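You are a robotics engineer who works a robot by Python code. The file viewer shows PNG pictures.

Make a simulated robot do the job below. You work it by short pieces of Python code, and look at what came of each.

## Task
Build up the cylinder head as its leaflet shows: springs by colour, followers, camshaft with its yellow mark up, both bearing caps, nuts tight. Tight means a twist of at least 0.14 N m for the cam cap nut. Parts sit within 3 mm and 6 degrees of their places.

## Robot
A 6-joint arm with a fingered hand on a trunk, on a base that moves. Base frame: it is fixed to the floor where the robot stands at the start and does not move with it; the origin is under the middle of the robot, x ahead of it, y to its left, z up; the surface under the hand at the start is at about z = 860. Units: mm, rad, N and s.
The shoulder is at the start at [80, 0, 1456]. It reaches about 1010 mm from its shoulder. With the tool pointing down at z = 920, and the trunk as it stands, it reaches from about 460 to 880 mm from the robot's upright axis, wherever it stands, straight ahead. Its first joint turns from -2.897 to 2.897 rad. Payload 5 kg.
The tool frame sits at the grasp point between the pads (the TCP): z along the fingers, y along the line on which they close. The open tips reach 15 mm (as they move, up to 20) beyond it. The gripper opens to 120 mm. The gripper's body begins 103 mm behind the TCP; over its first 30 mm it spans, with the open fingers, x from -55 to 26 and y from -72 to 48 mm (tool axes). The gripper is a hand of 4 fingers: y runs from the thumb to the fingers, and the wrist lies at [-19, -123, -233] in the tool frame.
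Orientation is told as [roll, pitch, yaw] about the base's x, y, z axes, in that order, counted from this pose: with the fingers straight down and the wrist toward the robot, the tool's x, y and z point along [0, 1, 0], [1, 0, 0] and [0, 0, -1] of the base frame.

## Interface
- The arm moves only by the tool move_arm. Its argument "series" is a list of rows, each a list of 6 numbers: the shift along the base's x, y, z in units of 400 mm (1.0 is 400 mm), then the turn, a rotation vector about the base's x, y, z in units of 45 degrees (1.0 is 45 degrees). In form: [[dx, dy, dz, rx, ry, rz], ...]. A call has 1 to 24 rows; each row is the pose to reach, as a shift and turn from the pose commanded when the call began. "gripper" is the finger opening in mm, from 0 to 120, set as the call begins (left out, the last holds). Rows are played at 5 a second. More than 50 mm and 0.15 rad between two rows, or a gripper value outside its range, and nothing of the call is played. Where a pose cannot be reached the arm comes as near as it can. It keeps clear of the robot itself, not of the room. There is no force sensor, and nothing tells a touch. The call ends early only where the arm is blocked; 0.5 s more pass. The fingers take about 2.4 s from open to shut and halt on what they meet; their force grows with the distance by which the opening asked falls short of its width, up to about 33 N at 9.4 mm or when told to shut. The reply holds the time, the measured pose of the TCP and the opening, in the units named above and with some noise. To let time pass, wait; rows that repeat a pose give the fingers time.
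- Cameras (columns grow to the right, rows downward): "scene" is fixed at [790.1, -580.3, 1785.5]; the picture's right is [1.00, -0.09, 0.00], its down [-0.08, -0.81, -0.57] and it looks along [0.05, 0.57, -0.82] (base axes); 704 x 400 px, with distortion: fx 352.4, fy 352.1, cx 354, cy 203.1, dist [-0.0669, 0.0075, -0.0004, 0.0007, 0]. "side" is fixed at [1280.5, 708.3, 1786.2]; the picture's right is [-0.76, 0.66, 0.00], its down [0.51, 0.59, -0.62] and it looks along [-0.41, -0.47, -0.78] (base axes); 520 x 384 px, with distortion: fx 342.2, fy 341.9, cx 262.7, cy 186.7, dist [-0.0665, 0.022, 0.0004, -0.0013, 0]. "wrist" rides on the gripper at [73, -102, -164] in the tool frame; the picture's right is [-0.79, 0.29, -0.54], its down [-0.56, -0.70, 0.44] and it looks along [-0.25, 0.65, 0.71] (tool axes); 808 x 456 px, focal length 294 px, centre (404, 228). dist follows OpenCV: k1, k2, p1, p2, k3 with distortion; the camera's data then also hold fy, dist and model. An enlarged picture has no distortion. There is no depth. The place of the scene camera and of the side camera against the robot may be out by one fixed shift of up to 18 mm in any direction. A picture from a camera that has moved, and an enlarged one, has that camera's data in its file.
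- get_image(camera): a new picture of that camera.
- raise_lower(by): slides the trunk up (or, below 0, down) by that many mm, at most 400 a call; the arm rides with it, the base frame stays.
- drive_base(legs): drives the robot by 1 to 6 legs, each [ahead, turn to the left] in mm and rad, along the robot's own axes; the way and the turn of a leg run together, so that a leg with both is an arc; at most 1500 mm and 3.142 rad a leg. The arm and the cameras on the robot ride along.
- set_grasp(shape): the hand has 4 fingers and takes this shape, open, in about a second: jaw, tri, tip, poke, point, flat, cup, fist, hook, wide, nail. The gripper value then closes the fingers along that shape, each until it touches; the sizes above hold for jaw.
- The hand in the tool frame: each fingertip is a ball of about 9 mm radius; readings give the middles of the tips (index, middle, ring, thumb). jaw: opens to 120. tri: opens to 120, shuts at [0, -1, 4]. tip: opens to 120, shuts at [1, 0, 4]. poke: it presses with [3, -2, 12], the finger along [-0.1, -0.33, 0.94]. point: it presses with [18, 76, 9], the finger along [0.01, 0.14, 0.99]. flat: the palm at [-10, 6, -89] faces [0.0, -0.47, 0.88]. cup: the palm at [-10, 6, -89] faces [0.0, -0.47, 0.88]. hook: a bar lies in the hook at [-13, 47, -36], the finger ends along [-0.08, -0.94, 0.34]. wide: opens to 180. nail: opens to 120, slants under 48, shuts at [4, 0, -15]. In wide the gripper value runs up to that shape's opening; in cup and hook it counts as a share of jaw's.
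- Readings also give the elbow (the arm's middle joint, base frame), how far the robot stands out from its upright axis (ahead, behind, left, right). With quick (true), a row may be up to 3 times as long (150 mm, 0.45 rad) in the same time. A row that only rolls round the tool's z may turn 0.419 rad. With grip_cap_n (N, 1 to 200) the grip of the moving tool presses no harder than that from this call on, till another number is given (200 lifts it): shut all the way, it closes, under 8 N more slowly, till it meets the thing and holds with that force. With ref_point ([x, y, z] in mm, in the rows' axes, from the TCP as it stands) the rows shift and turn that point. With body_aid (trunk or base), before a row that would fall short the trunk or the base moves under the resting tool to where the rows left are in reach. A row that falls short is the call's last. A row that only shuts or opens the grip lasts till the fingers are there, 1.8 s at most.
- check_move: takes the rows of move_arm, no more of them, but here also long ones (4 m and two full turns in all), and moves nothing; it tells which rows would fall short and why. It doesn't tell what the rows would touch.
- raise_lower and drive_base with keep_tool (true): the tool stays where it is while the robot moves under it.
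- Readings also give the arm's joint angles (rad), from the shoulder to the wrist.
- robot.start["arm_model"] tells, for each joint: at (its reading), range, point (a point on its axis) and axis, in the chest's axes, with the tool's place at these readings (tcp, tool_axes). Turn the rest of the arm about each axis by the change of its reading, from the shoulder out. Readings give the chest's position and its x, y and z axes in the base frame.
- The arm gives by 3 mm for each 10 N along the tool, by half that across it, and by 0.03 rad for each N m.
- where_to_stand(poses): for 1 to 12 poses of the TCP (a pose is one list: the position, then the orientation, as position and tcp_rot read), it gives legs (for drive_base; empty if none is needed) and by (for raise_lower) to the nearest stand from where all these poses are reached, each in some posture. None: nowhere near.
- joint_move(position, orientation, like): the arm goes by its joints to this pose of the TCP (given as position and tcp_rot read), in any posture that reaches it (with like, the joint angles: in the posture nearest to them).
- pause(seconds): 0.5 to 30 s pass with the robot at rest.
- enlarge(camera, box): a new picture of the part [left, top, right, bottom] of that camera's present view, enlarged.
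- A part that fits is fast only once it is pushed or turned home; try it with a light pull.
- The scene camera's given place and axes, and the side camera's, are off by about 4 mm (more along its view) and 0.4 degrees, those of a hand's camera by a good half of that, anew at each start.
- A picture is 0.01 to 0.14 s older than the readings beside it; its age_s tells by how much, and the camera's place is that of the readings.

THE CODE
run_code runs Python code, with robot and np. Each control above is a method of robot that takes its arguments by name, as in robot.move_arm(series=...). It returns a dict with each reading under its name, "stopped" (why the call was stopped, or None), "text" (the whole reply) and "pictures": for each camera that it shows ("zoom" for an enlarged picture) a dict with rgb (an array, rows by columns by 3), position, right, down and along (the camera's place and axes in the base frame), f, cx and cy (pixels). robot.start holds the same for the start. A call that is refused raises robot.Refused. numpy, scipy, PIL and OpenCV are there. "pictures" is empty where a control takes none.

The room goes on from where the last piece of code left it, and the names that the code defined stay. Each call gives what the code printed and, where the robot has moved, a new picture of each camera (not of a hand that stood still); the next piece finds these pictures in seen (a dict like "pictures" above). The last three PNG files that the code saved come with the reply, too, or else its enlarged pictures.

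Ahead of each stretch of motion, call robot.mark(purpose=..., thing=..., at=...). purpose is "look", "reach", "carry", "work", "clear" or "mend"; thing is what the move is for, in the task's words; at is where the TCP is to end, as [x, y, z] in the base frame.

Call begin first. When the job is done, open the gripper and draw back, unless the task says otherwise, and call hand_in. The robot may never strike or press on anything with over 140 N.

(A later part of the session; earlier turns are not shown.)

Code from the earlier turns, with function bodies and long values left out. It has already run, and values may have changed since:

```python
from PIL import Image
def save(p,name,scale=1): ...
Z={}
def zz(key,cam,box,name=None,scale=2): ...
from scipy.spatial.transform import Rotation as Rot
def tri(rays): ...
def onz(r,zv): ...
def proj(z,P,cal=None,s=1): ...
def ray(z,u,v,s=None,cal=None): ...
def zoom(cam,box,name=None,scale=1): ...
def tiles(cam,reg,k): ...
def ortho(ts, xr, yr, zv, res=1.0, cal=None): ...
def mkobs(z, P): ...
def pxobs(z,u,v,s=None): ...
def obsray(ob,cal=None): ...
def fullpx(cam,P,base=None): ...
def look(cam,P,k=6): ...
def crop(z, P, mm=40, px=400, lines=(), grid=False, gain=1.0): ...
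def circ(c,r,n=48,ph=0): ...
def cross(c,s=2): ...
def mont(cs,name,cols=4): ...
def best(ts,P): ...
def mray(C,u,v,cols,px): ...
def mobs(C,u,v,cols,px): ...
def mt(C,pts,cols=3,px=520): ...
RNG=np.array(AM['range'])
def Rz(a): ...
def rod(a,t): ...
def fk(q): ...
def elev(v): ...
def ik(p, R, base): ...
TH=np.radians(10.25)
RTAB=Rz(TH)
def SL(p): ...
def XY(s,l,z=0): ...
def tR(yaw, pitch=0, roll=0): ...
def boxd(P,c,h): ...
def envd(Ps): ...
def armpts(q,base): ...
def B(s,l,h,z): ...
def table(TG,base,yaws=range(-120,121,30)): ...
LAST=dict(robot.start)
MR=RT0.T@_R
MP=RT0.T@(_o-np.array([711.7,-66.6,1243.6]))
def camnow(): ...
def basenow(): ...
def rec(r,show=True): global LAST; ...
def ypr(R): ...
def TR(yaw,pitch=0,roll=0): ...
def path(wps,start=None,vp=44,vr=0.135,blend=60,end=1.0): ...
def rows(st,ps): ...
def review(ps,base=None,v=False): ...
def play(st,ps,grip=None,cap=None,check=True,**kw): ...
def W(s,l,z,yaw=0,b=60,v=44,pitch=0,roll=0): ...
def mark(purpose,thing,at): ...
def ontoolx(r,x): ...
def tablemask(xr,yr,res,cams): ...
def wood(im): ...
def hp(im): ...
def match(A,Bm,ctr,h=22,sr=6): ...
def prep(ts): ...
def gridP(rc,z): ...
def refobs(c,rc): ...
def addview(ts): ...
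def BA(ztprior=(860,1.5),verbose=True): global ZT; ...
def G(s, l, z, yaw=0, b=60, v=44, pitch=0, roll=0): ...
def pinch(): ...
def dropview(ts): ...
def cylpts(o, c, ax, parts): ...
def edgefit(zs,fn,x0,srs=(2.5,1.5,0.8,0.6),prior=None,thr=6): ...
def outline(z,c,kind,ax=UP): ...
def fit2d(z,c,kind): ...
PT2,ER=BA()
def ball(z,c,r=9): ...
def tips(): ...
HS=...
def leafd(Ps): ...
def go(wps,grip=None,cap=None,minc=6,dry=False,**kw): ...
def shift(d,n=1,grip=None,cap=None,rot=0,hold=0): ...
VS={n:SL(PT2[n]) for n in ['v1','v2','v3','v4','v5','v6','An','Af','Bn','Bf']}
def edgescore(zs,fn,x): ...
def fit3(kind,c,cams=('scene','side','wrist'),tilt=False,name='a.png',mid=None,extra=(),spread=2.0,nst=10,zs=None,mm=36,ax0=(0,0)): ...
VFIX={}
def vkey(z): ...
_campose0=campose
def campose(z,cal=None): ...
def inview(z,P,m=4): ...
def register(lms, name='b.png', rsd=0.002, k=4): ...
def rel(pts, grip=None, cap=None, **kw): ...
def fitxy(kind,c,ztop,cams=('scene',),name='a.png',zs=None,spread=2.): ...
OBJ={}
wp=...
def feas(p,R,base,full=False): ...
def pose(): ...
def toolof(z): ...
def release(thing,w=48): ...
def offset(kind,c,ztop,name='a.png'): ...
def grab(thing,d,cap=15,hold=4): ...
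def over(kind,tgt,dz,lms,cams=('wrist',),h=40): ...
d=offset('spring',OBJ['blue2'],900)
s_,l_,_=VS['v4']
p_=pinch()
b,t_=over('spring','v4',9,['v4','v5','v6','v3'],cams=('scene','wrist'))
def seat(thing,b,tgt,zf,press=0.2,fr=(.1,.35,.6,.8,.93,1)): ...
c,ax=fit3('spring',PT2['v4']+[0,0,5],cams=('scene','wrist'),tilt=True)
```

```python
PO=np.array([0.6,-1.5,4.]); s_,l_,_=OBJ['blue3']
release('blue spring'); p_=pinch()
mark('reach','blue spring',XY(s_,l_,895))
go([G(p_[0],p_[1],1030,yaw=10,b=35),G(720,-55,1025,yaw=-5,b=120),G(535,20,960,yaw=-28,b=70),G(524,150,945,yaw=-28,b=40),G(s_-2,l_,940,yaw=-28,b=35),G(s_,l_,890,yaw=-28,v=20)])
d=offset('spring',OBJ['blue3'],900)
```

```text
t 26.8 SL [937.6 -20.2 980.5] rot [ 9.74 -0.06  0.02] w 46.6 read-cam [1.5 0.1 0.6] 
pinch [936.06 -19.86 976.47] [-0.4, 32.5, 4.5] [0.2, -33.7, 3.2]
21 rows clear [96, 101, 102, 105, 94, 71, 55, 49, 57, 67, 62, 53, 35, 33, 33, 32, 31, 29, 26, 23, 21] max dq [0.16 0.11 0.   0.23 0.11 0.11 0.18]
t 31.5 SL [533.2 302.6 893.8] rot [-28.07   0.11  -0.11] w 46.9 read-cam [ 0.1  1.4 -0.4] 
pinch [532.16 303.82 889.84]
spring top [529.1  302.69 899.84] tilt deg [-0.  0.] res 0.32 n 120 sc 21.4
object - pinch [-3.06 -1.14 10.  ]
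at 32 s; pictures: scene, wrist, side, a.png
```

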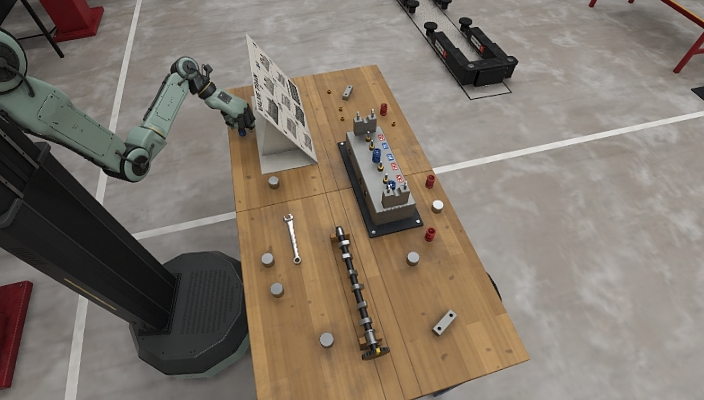

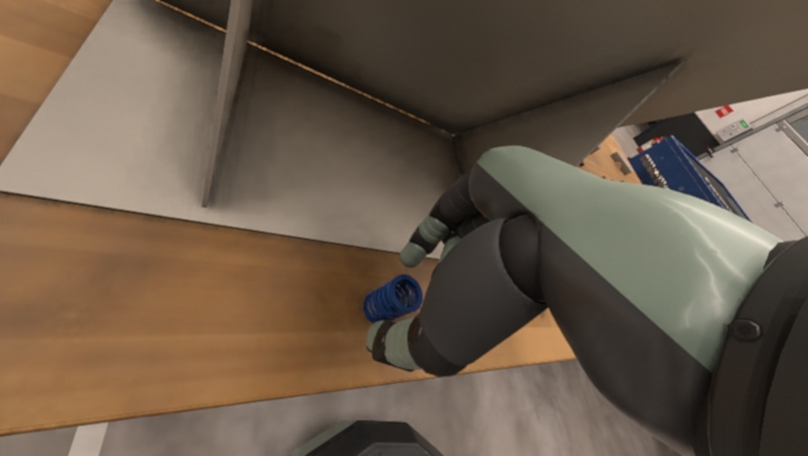

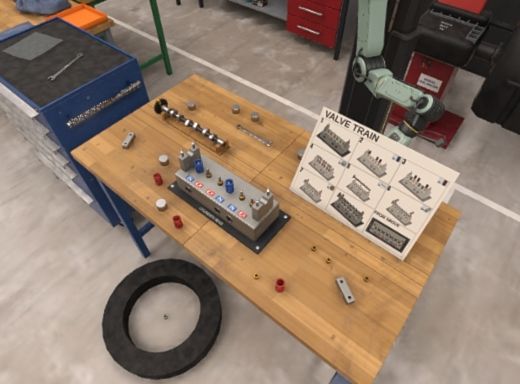

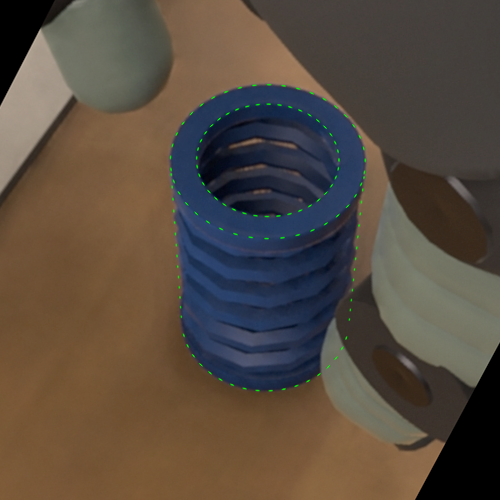

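```python
def wts(ps):
    try: print(robot.where_to_stand(poses=[list(map(float,XY(*p[:3])))+[0,0,float(np.radians(p[3])+TH)] for p in ps])['text'])
    except Exception as e: print(e)
wts([(1099,-99,890,0)]); wts([(1099,-99,890,0),(1064,272,890,0),(891,449,875,60)]); wts([(1250,-50,890,0)]);wts([(1350,-50,890,0)])
z=zoom('wrist',[380,300,660,456],'a.png',2)
z=zoom('scene',[360,330,500,400],'b.png',2)
z=zoom('side',[300,320,460,384],'c.png',2)
```

```text
legs: None
by: None
legs: None
by: None
legs: None
by: None
legs: None
by: None
at 32 s; pictures: scene, wrist, side, a.png, b.png, c.png
```

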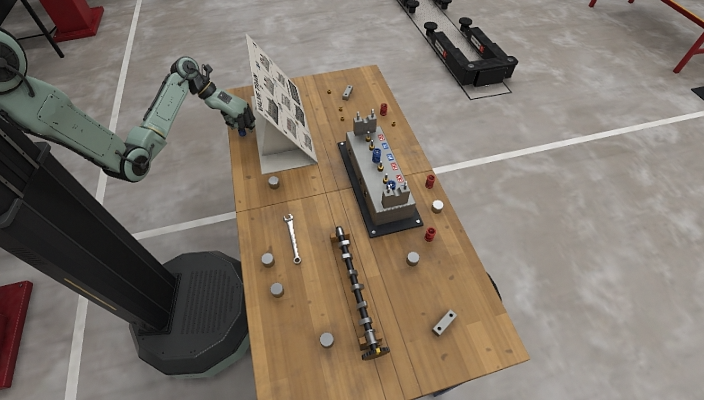

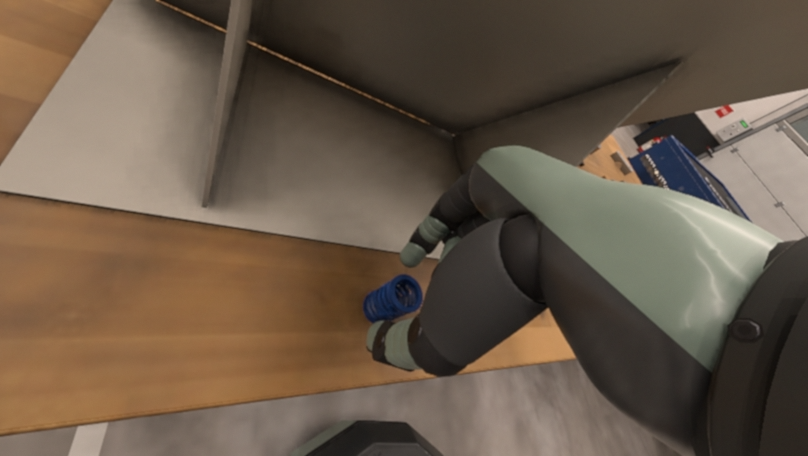

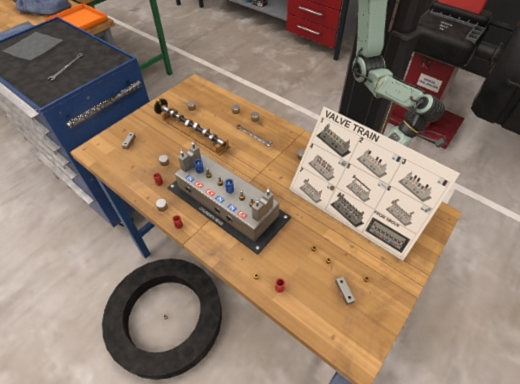

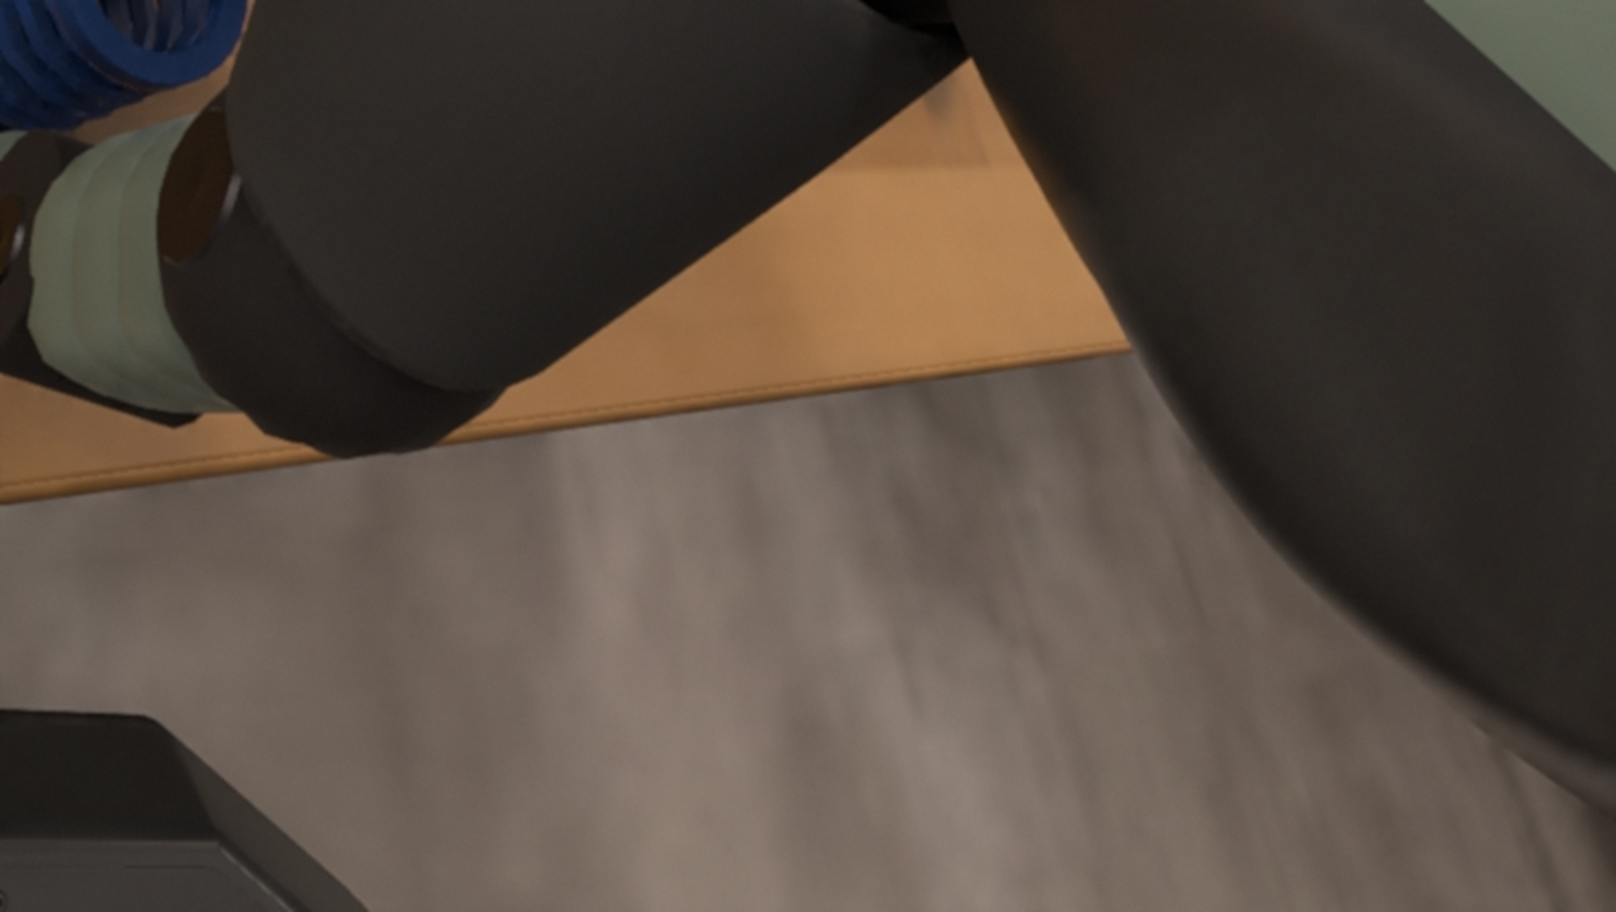

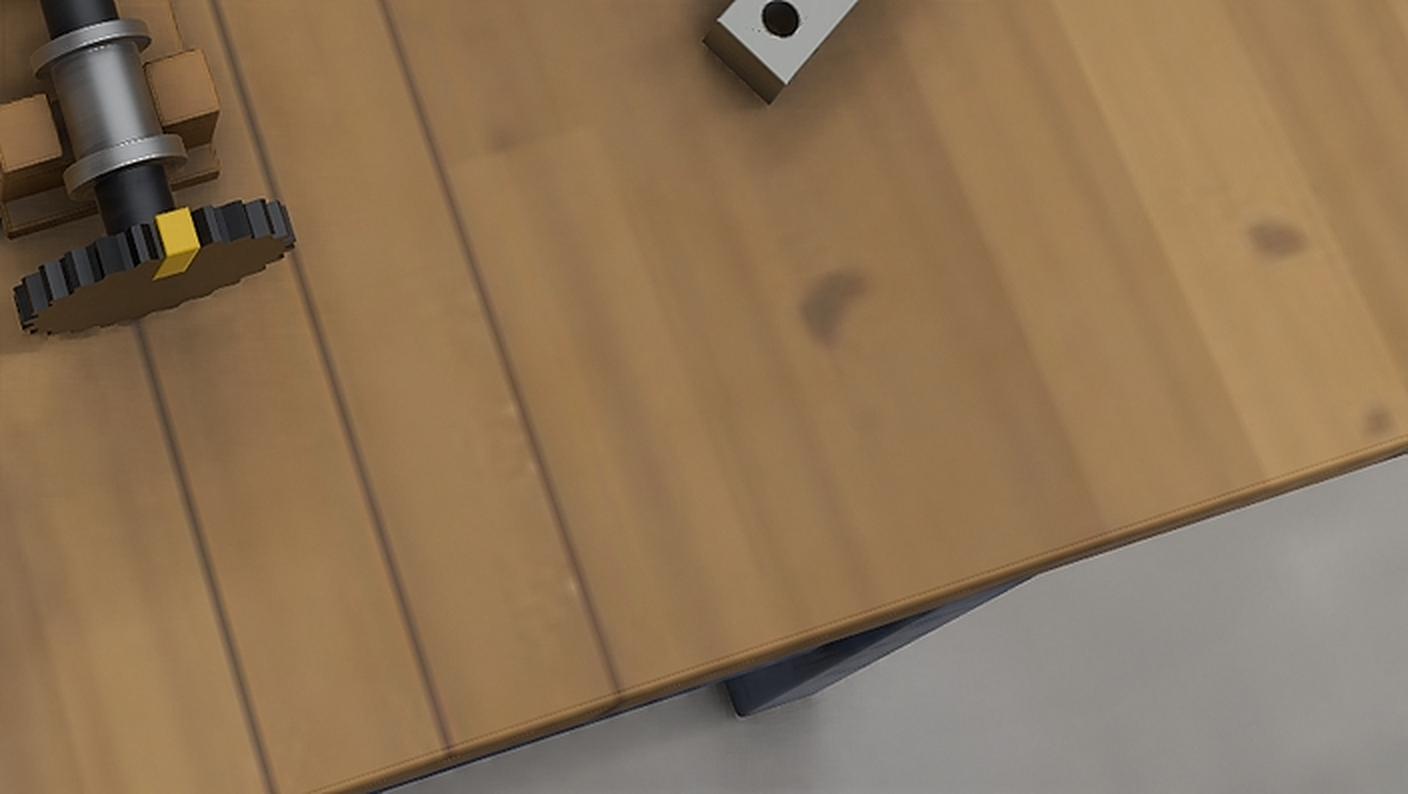

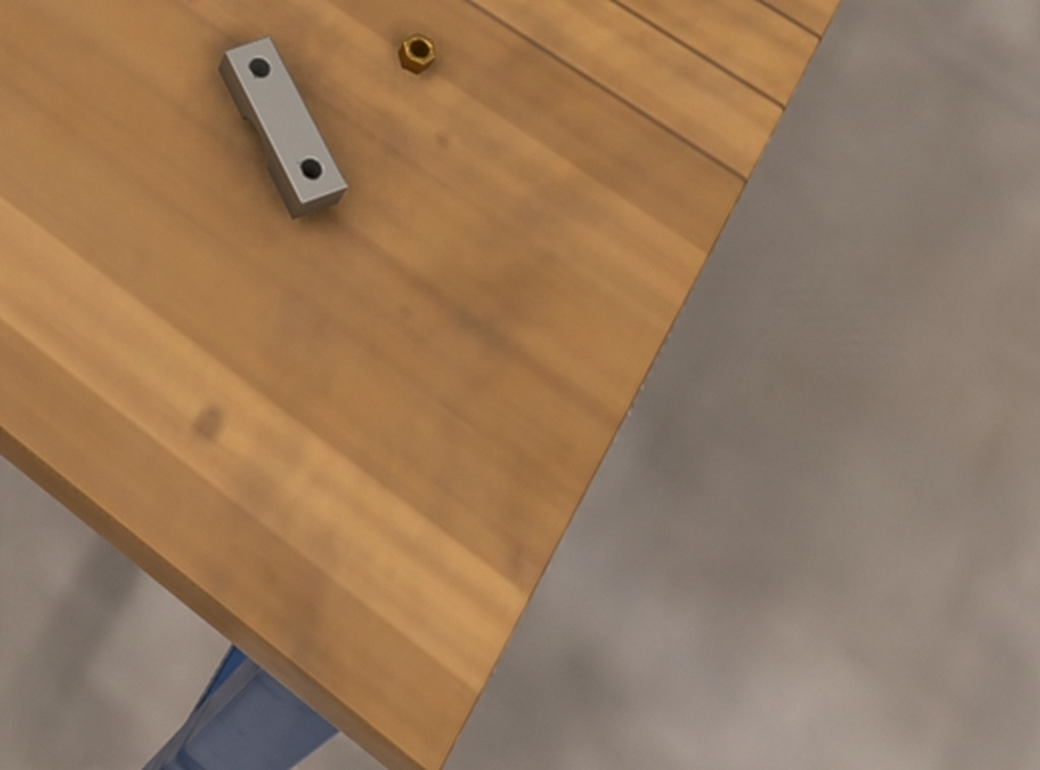

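```python
def wts(ps):
    r=robot.where_to_stand(poses=[list(map(float,XY(*p[:3])))+[0,0,float(np.radians(p[3])+TH)] for p in ps])
    if r['legs'] is None: print(ps,None); return
    x,y,h=basenow()[:3]
    for a,t in r['legs']:
        if abs(t)<1e-6: x+=a*np.cos(h); y+=a*np.sin(h)
        else: x+=a/t*(np.sin(h+t)-np.sin(h)); y-=a/t*(np.cos(h+t)-np.cos(h))
        h+=t
    print(ps,r['legs'],r['by'],'stand SL',np.round(SL([x,y,0])[:2]),round(np.degrees(h-TH)))
for p in [(950,-99,890,0),(1000,-99,890,0),(1030,-99,890,0),(1060,-99,890,0),(1099,-99,890,0),(1099,-99,890,90),(1099,-99,890,180),(1099,-99,1100,0),(1064,272,890,0),(1064,272,890,-90),(891,449,875,60),(891,449,875,-90)]: wts([p])
Image.fromarray(np.zeros((8,8,3),np.uint8)).save('a.png')
```

```text
[(950, -99, 890, 0)] [[75.0, 0.0]] -200.0 stand SL [173. -32.] -10
[(1000, -99, 890, 0)] [[75.0, 0.0]] -300.0 stand SL [173. -32.] -10
[(1030, -99, 890, 0)] [[75.0, 0.0]] -300.0 stand SL [173. -32.] -10
[(1060, -99, 890, 0)] [[75.0, 0.0]] -300.0 stand SL [173. -32.] -10
[(1099, -99, 890, 0)] None
[(1099, -99, 890, 90)] None
[(1099, -99, 890, 180)] [[0.0, 0.464], [1341.6, 0.0], [0.0, -0.464]] 0.0 stand SL [1387.  358.] -10
[(1099, -99, 1100, 0)] None
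[(1064, 272, 890, 0)] [[0.0, 1.107], [167.7, 0.0], [0.0, -1.107]] -300.0 stand SL [200. 116.] -10
[(1064, 272, 890, -90)] [[0.0, 1.107], [1173.9, 0.0], [0.0, -1.107]] -100.0 stand SL [804. 921.] -10
[(891, 449, 875, 60)] [[0.0, 1.107], [167.7, 0.0], [0.0, -1.107]] -300.0 stand SL [200. 116.] -10
[(891, 449, 875, -90)] [[0.0, -1.571], [-825.0, 0.0], [0.0, 1.571]] -200.0 stand SL [247. 793.] -10
at 32 s; pictures: scene, wrist, side, a.png
```

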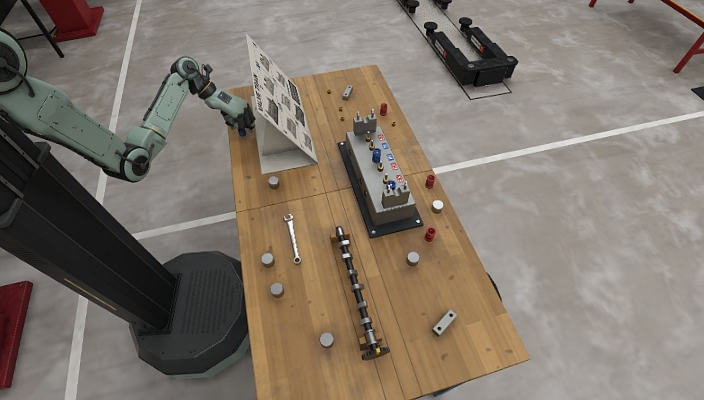

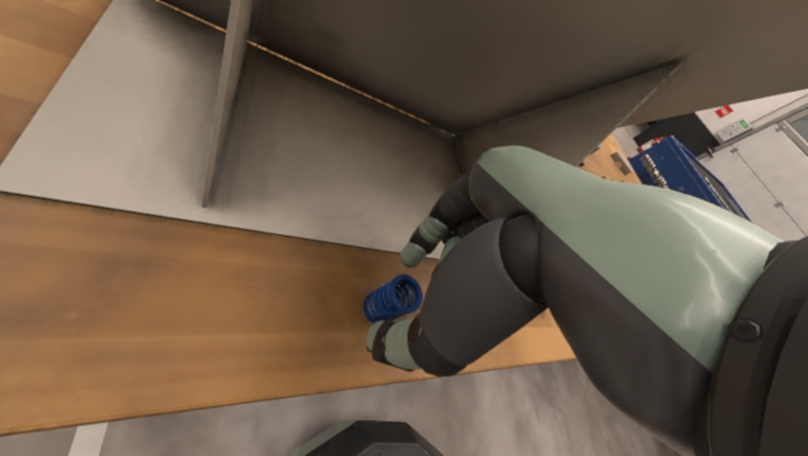

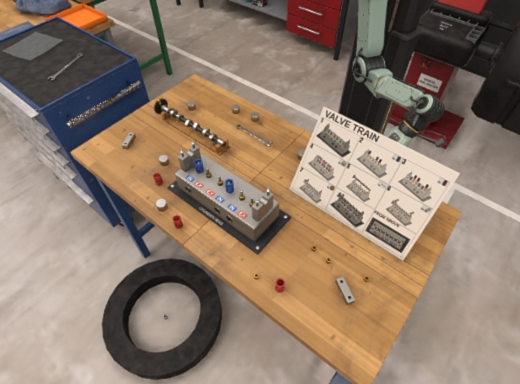

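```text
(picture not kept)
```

```python
grab('blue spring',d)
PO=np.array([0.6,-1.5,4.]); p_=pinch()
mark('carry','blue spring',XY(520,60,960))
go([G(p_[0]-1,p_[1],935,yaw=-28,b=25),G(518,170,955,yaw=-15,b=40),G(520,60,975,yaw=0)])
z=zoom('wrist',[0,228,404,456],'a.png',2)
```

```text
t 33.0 SL [529.9 302.2 894.2] rot [-28.06   0.16  -0.08] w 19.2 read-cam [ 2.   0.3 -0.4] 
pinch [528.86 303.44 890.22] [2.3, 16.3, 5.1] [0.7, -22.8, 2.2]
9 rows clear [25, 29, 32, 34, 35, 35, 33, 39, 45] max dq [0.16 0.09 0.   0.15 0.13 0.07 0.2 ]
t 35.2 SL [520.2  58.3 979.8] rot [-0.16 -0.28 -0.01] w 17.5 read-cam [0.6 0.  0.4] 
pinch [518.75  58.93 975.81]
at 35 s; pictures: scene, wrist, side, a.png
```

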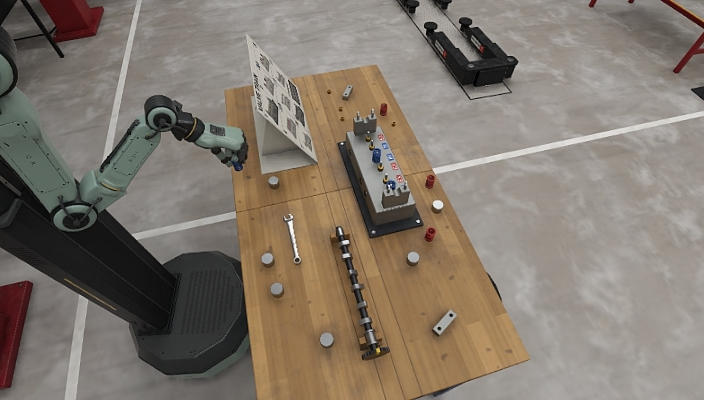

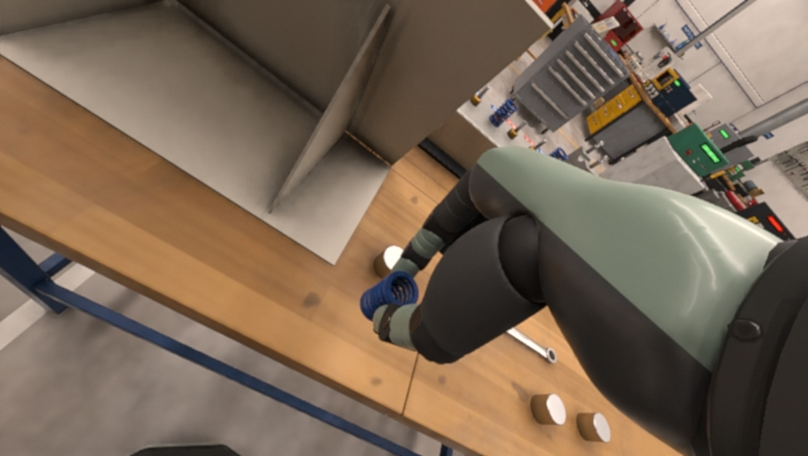

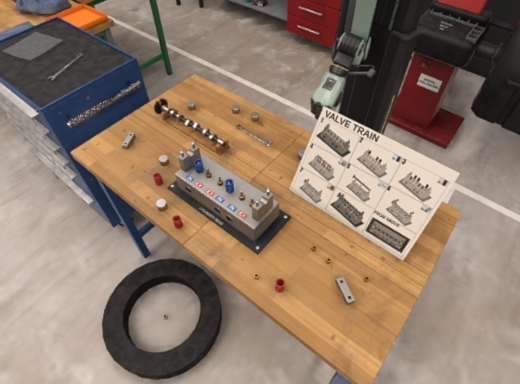

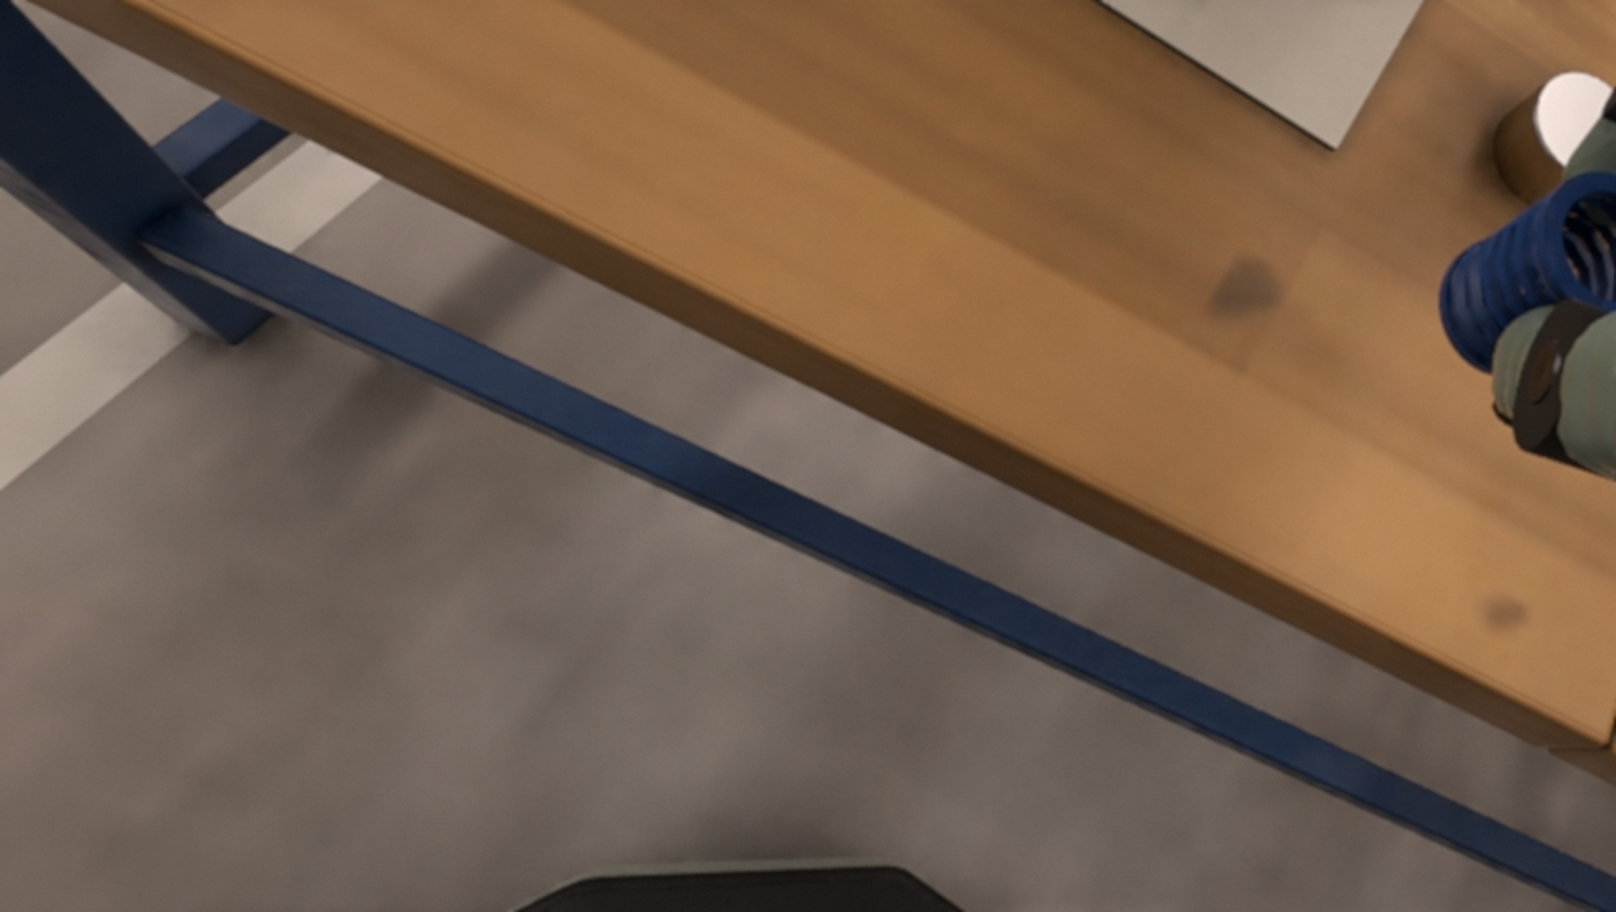

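```python
f=SL(onz(ray(z,233,345),0)); print('leg foot',f,SL(onz(ray(z,272,316),0)),SL(onz(ray(z,180,322),0)))
for px in [(140,240),(150,262),(185,205)]:
    o,d_=ray(z,*px); o=SL(o); d_=SL(d_); print('bar at leg',o+d_*(f[1]-o[1])/d_[1])
for zz_ in (100,150,200,250): print('base front',zz_,onz(ray(z,600,872),zz_)-[101,0,0],onz(ray(z,895,858),zz_)-[101,0,0])
L=Z['sd_legs']
for h in (0,100,200): print('tyre',h,[np.round(SL(onz(ray(L,*p),h))[:2]) for p in [(570,458),(276,750),(787,700),(548,704)]])
zs_=zoom('side',[0,184,270,384],'b.png',2)
zf=zoom('scene',[400,0,704,400],'c.png',2)
W1=tiles('wrist',[440,0,808,260],3)
```

```text
leg foot [508.82533664 530.74213968   0.        ] [531.66311376 528.87854361   0.        ] [508.52889663 562.19935519   0.        ]
bar at leg [517.76482855 530.74213968 202.68279739]
bar at leg [513.63814933 530.74213968 173.7989255 ]
bar at leg [540.54391263 530.74213968 203.86013689]
base front 100 [211.81436283 203.92604288 100.        ] [289.76550335  70.92079459 100.        ]
base front 150 [215.36916491 203.91255867 150.        ] [289.58630855  77.27849595 150.        ]
base front 200 [218.92396699 203.89907446 200.        ] [289.40711375  83.63619731 200.        ]
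base front 250 [222.47876906 203.88559025 250.        ] [289.22791895  89.99389867 250.        ]
tyre 0 [array([1020., -504.]), array([1498., -487.]), array([1071.,  -51.]), array([1258., -275.])]
tyre 100 [array([1040., -449.]), array([1491., -434.]), array([1089.,  -22.]), array([1265., -233.])]
tyre 200 [array([1061., -394.]), array([1485., -380.]), array([1106.,    7.]), array([1272., -192.])]
at 35 s; pictures: b.png, c.png
```

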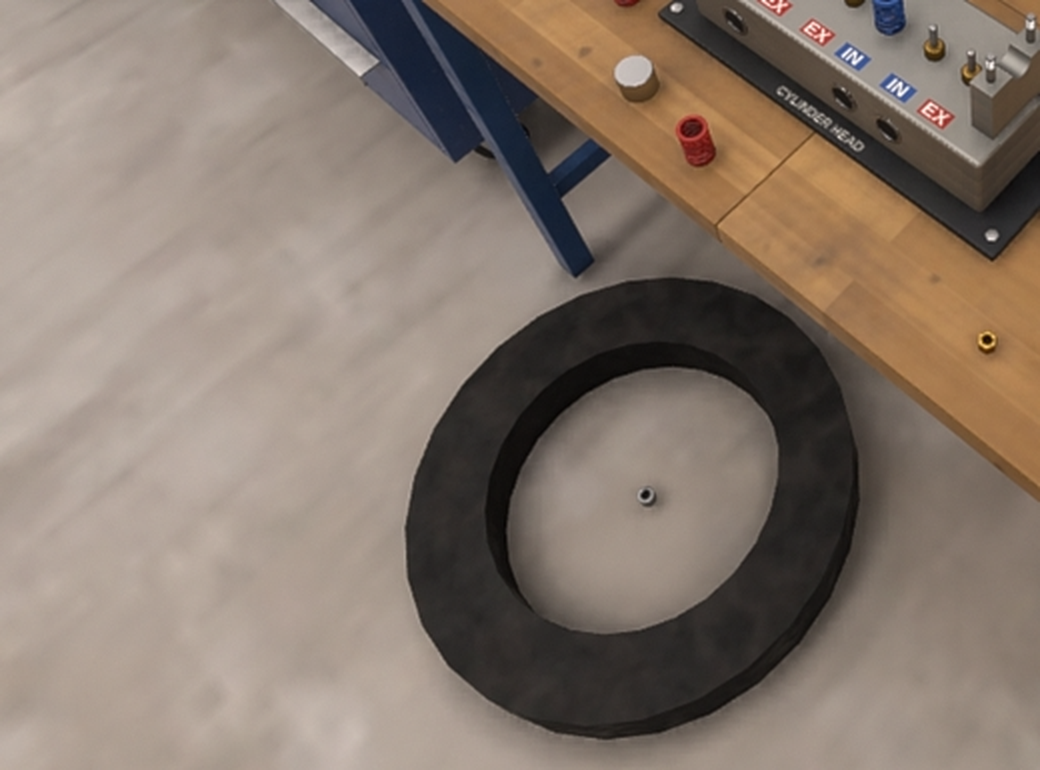

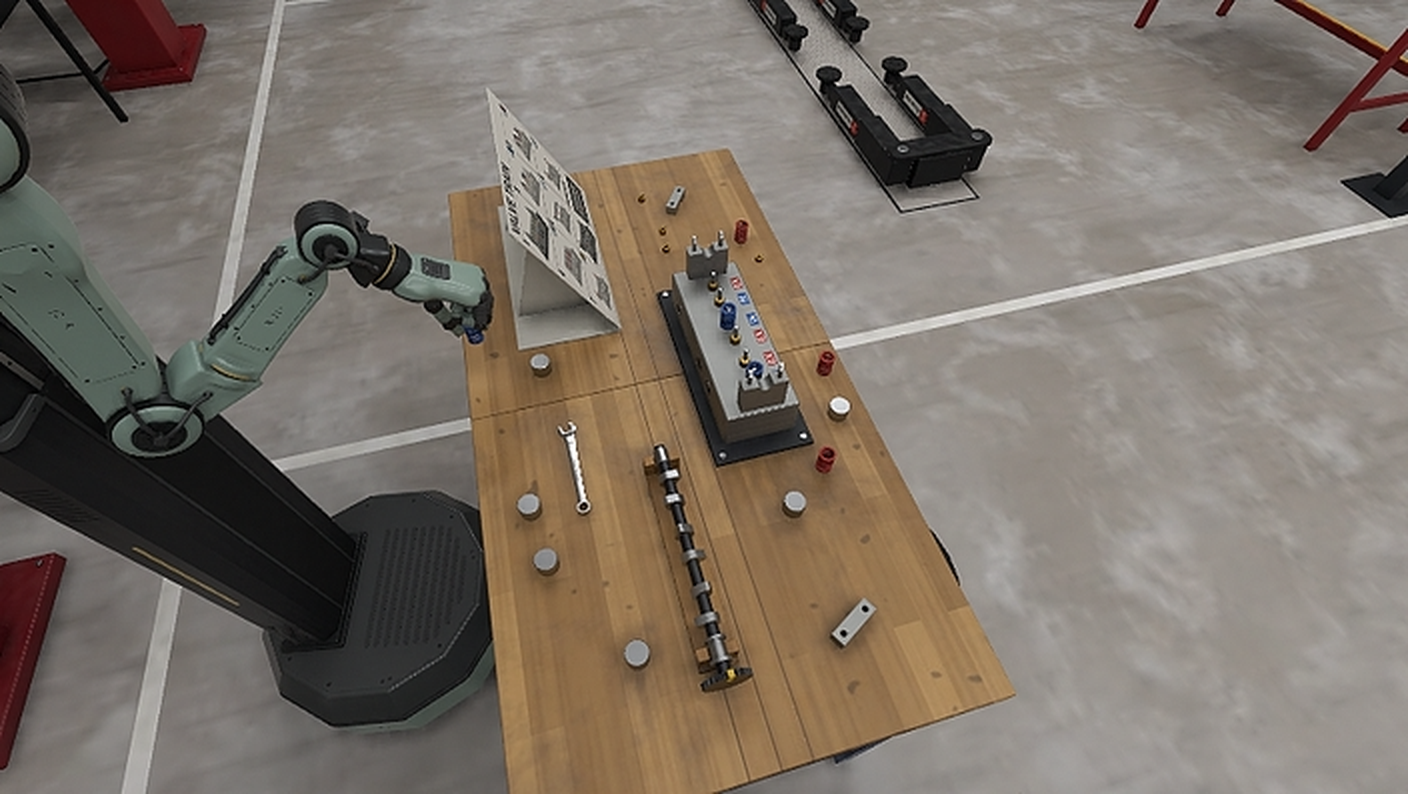

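```python
q=np.array(LAST['joint angles']); base=basenow(); P,rr,e=armpts(q,base)
z=zoom('scene',[40,40,270,240]); z2=zoom('side',[290,0,420,120])
mid=P[9]*.5+P[-1]*.5
mont([crop(z,mid,330,800,[ball(z,p,r_) for p,r_ in zip(P[[3,6,9,10,12,14,16,18]],rr[[3,6,9,10,12,14,16,18]])]),crop(z2,mid,330,800,[ball(z2,p,r_) for p,r_ in zip(P[[3,6,9,10,12,14,16,18]],rr[[3,6,9,10,12,14,16,18]])])],'a.png')
```

```text
at 35 s; pictures: a.png
```

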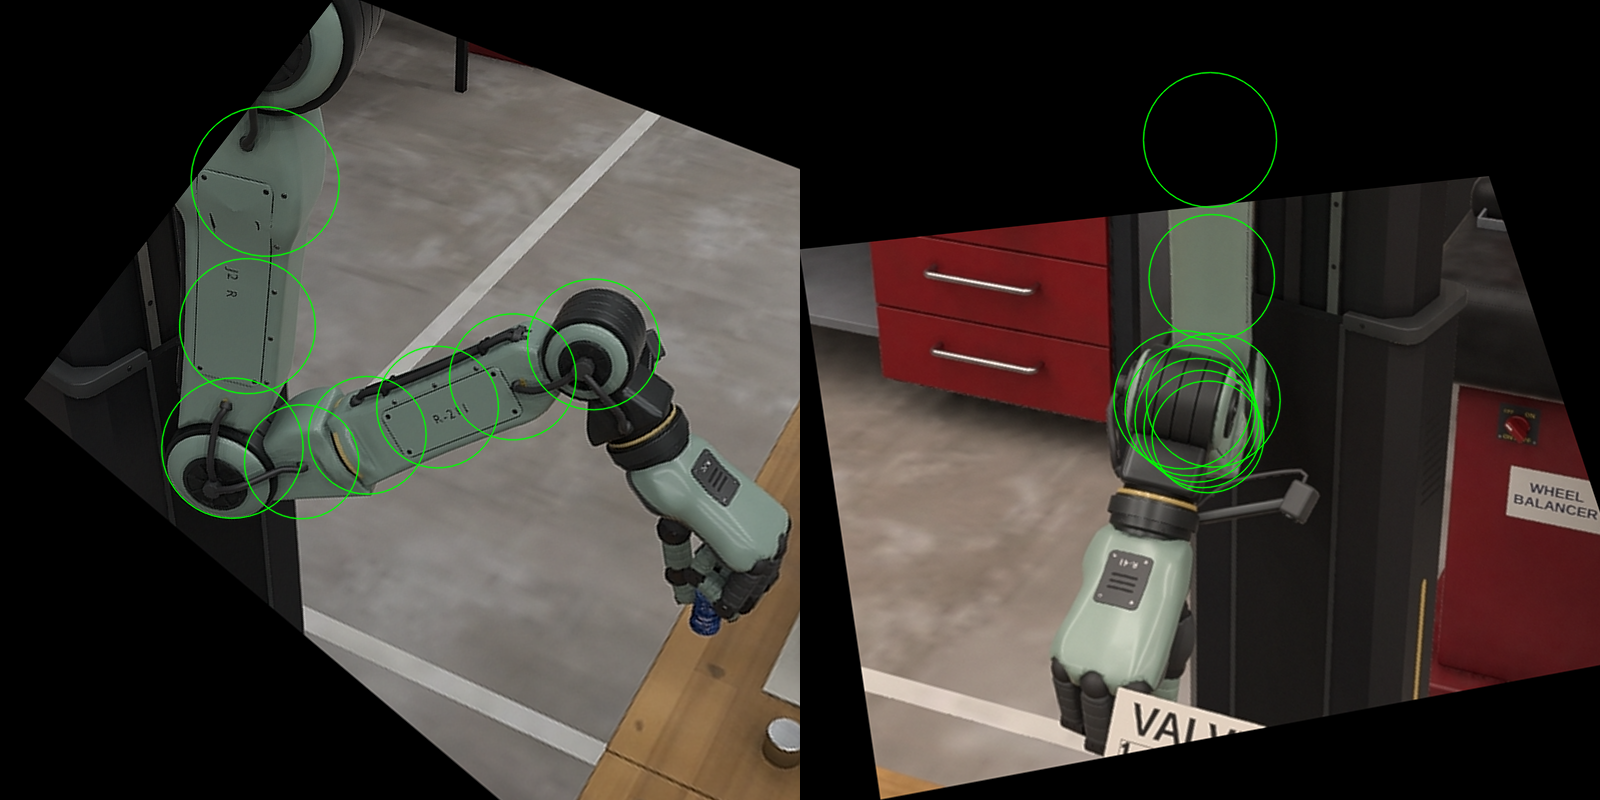

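```python
s_,l_,_=VS['v5']; PO=np.array([0.6,-2.5,4.])
mark('carry','blue spring',XY(s_,l_,978))
go([G(560,-15,990,yaw=0,b=50),G(720,-50,1025,yaw=5,b=120),G(s_-1,l_,1045,yaw=15,b=35),G(s_-1,l_,1019,yaw=15,v=15)])
b,t_=over('spring','v5',10,['v5','v6','v2','Bn','Bf'],cams=('scene','wrist'))
```

```text
15 rows clear [49, 60, 77, 86, 93, 77, 70, 74, 88, 97, 88, 83, 83, 80, 78] max dq [0.13 0.11 0.   0.17 0.08 0.07 0.1 ]
t 38.5 SL [ 941.7   32.5 1022.8] rot [14.99  0.27 -0.08] w 17.4 read-cam [ 1.7 -0.2 -0.6] 
pinch [ 939.12   32.38 1018.84]
view fix SL [ 1.14 -1.7  -0.51] deg [ 0.03 -0.17  0.1 ] res [0.28 0.11 0.06 0.48 0.27]
spring top [ 940.15   32.11 1028.39] tilt deg [0.24 0.89] res 0.39 n 214 sc 44.3
bottom [939.98  31.49 988.4 ] target [938.8   30.62 979.98] top-pinch [-0.67  1.15  9.75]
at 38 s; pictures: scene, wrist, side, b.png, a.png
```

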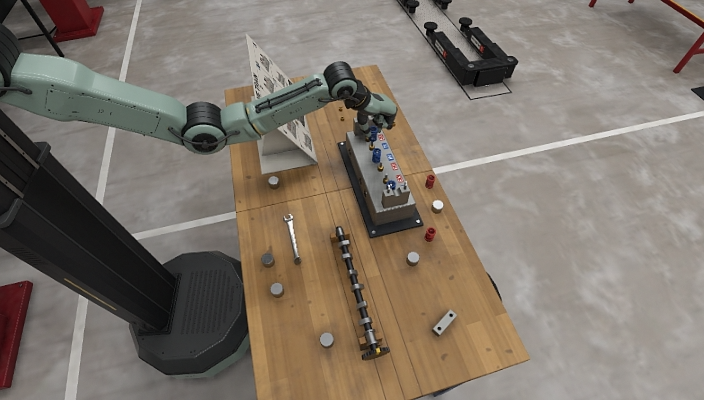

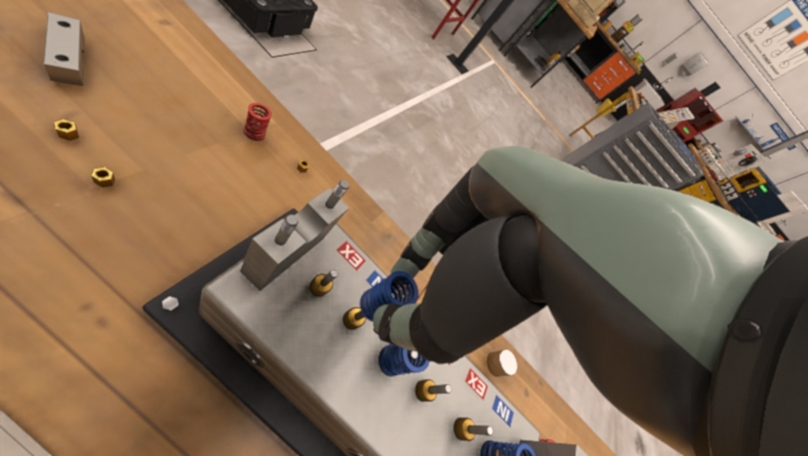

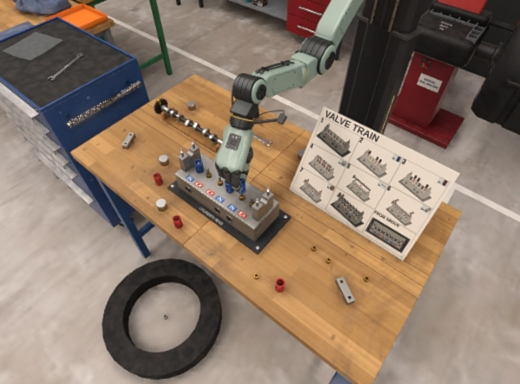

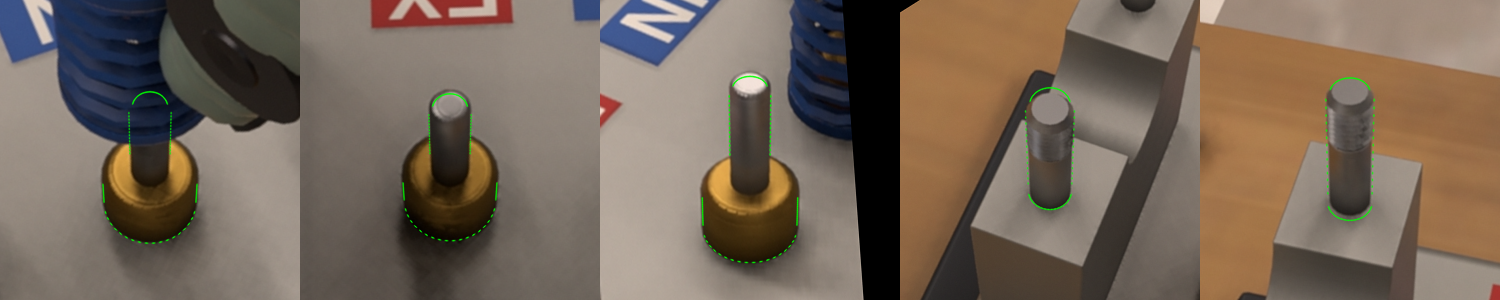

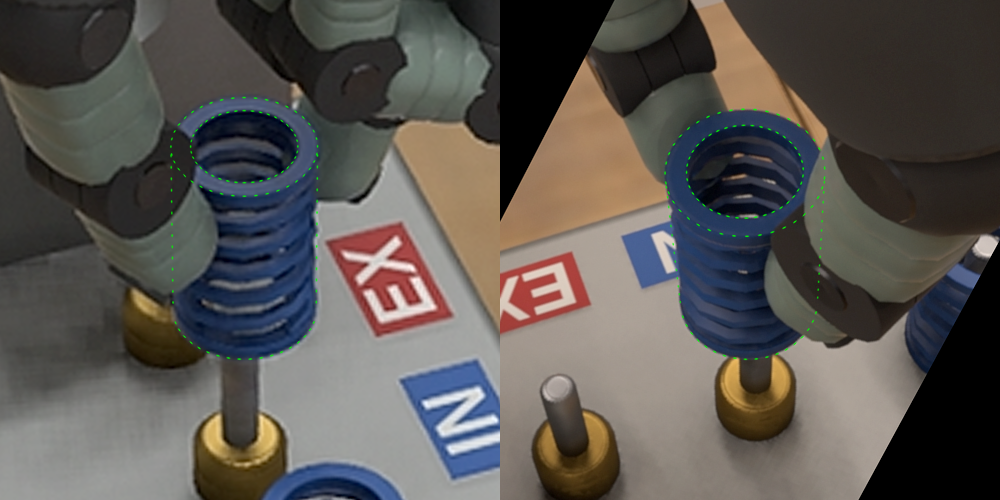

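```python
seat('blue spring',b,'v5',945)
register([(PT2[n],'stem') for n in ['v2','v3','v6']],name=None)
c,ax=fit3('spring',PT2['v5']+[0,0,5],cams=('scene','wrist'),tilt=True); print(SL(c-40*ax))
TG=dict(n1=(903.5,277,875),n2=(910,333,875),n3=(891.6,448.7,875),n4=(1079.6,200,875),red3=(1063.6,272,893),cap2=(961,419,877))
for l0 in (-30,50,120,200,280,360):
    out=[]
    for n,tg in TG.items():
        bst=(-999,)
        for z_ in range(1300,1561,20):
            for yaw in (range(-120,121,15) if n!='cap2' else (57.6,-122.4)):
                cc=[feas(XY(tg[0],tg[1],tg[2]+dz),TR(yaw),B(200,l0,0,z_)) for dz in (0,25)]
                if None not in cc and min(cc)>bst[0]: bst=(round(min(cc)),z_,yaw)
        out.append((n,bst))
    print(l0,out)
```

```text
t 39.9 SL [940.7  31.4 979.8] rot [15.09  0.03 -0.17] w 17.4 read-cam [ 0.9 -0.7 -0.9] 
pinch [938.1   31.33 975.76] [2.2, 15.3, 4.6] [0.1, -21.8, 3.7]
view fix SL [ 1.36 -1.32 -0.15] deg [ 0.05 -0.02 -0.03] res [0.12 0.15 0.06]
spring top [938.74  31.19 985.54] tilt deg [0.17 0.61] res 0.41 n 212 sc 44.5
[938.61497749  30.76409809 945.54036684]
-30 [('n1', (15, 1540, 60)), ('n2', (3, 1540, 0)), ('n3', (-15, 1460, 45)), ('n4', (-16, 1300, 30)), ('red3', (-13, 1340, 15)), ('cap2', (-32, 1320, 57.6))]
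50 [('n1', (13, 1560, 60)), ('n2', (14, 1540, 60)), ('n3', (-1, 1540, 30)), ('n4', (2, 1400, 0)), ('red3', (1, 1380, 30)), ('cap2', (-14, 1420, 57.6))]
120 [('n1', (19, 1540, 75)), ('n2', (19, 1560, 60)), ('n3', (7, 1540, 60)), ('n4', (2, 1420, 0)), ('red3', (11, 1440, -15)), ('cap2', (-9, 1460, 57.6))]
200 [('n1', (19, 1540, 75)), ('n2', (17, 1560, -60)), ('n3', (18, 1540, 75)), ('n4', (0, 1400, 15)), ('red3', (18, 1460, 15)), ('cap2', (-12, 1480, 57.6))]
280 [('n1', (15, 1560, 60)), ('n2', (14, 1560, 60)), ('n3', (12, 1560, -60)), ('n4', (1, 1420, -15)), ('red3', (20, 1480, -15)), ('cap2', (1, 1500, 57.6))]
360 [('n1', (18, 1540, 60)), ('n2', (10, 1560, -75)), ('n3', (17, 1560, -75)), ('n4', (-11, 1360, -45)), ('red3', (14, 1460, -30)), ('cap2', (4, 1500, 57.6))]
at 40 s; pictures: scene, wrist, side, a.png
```

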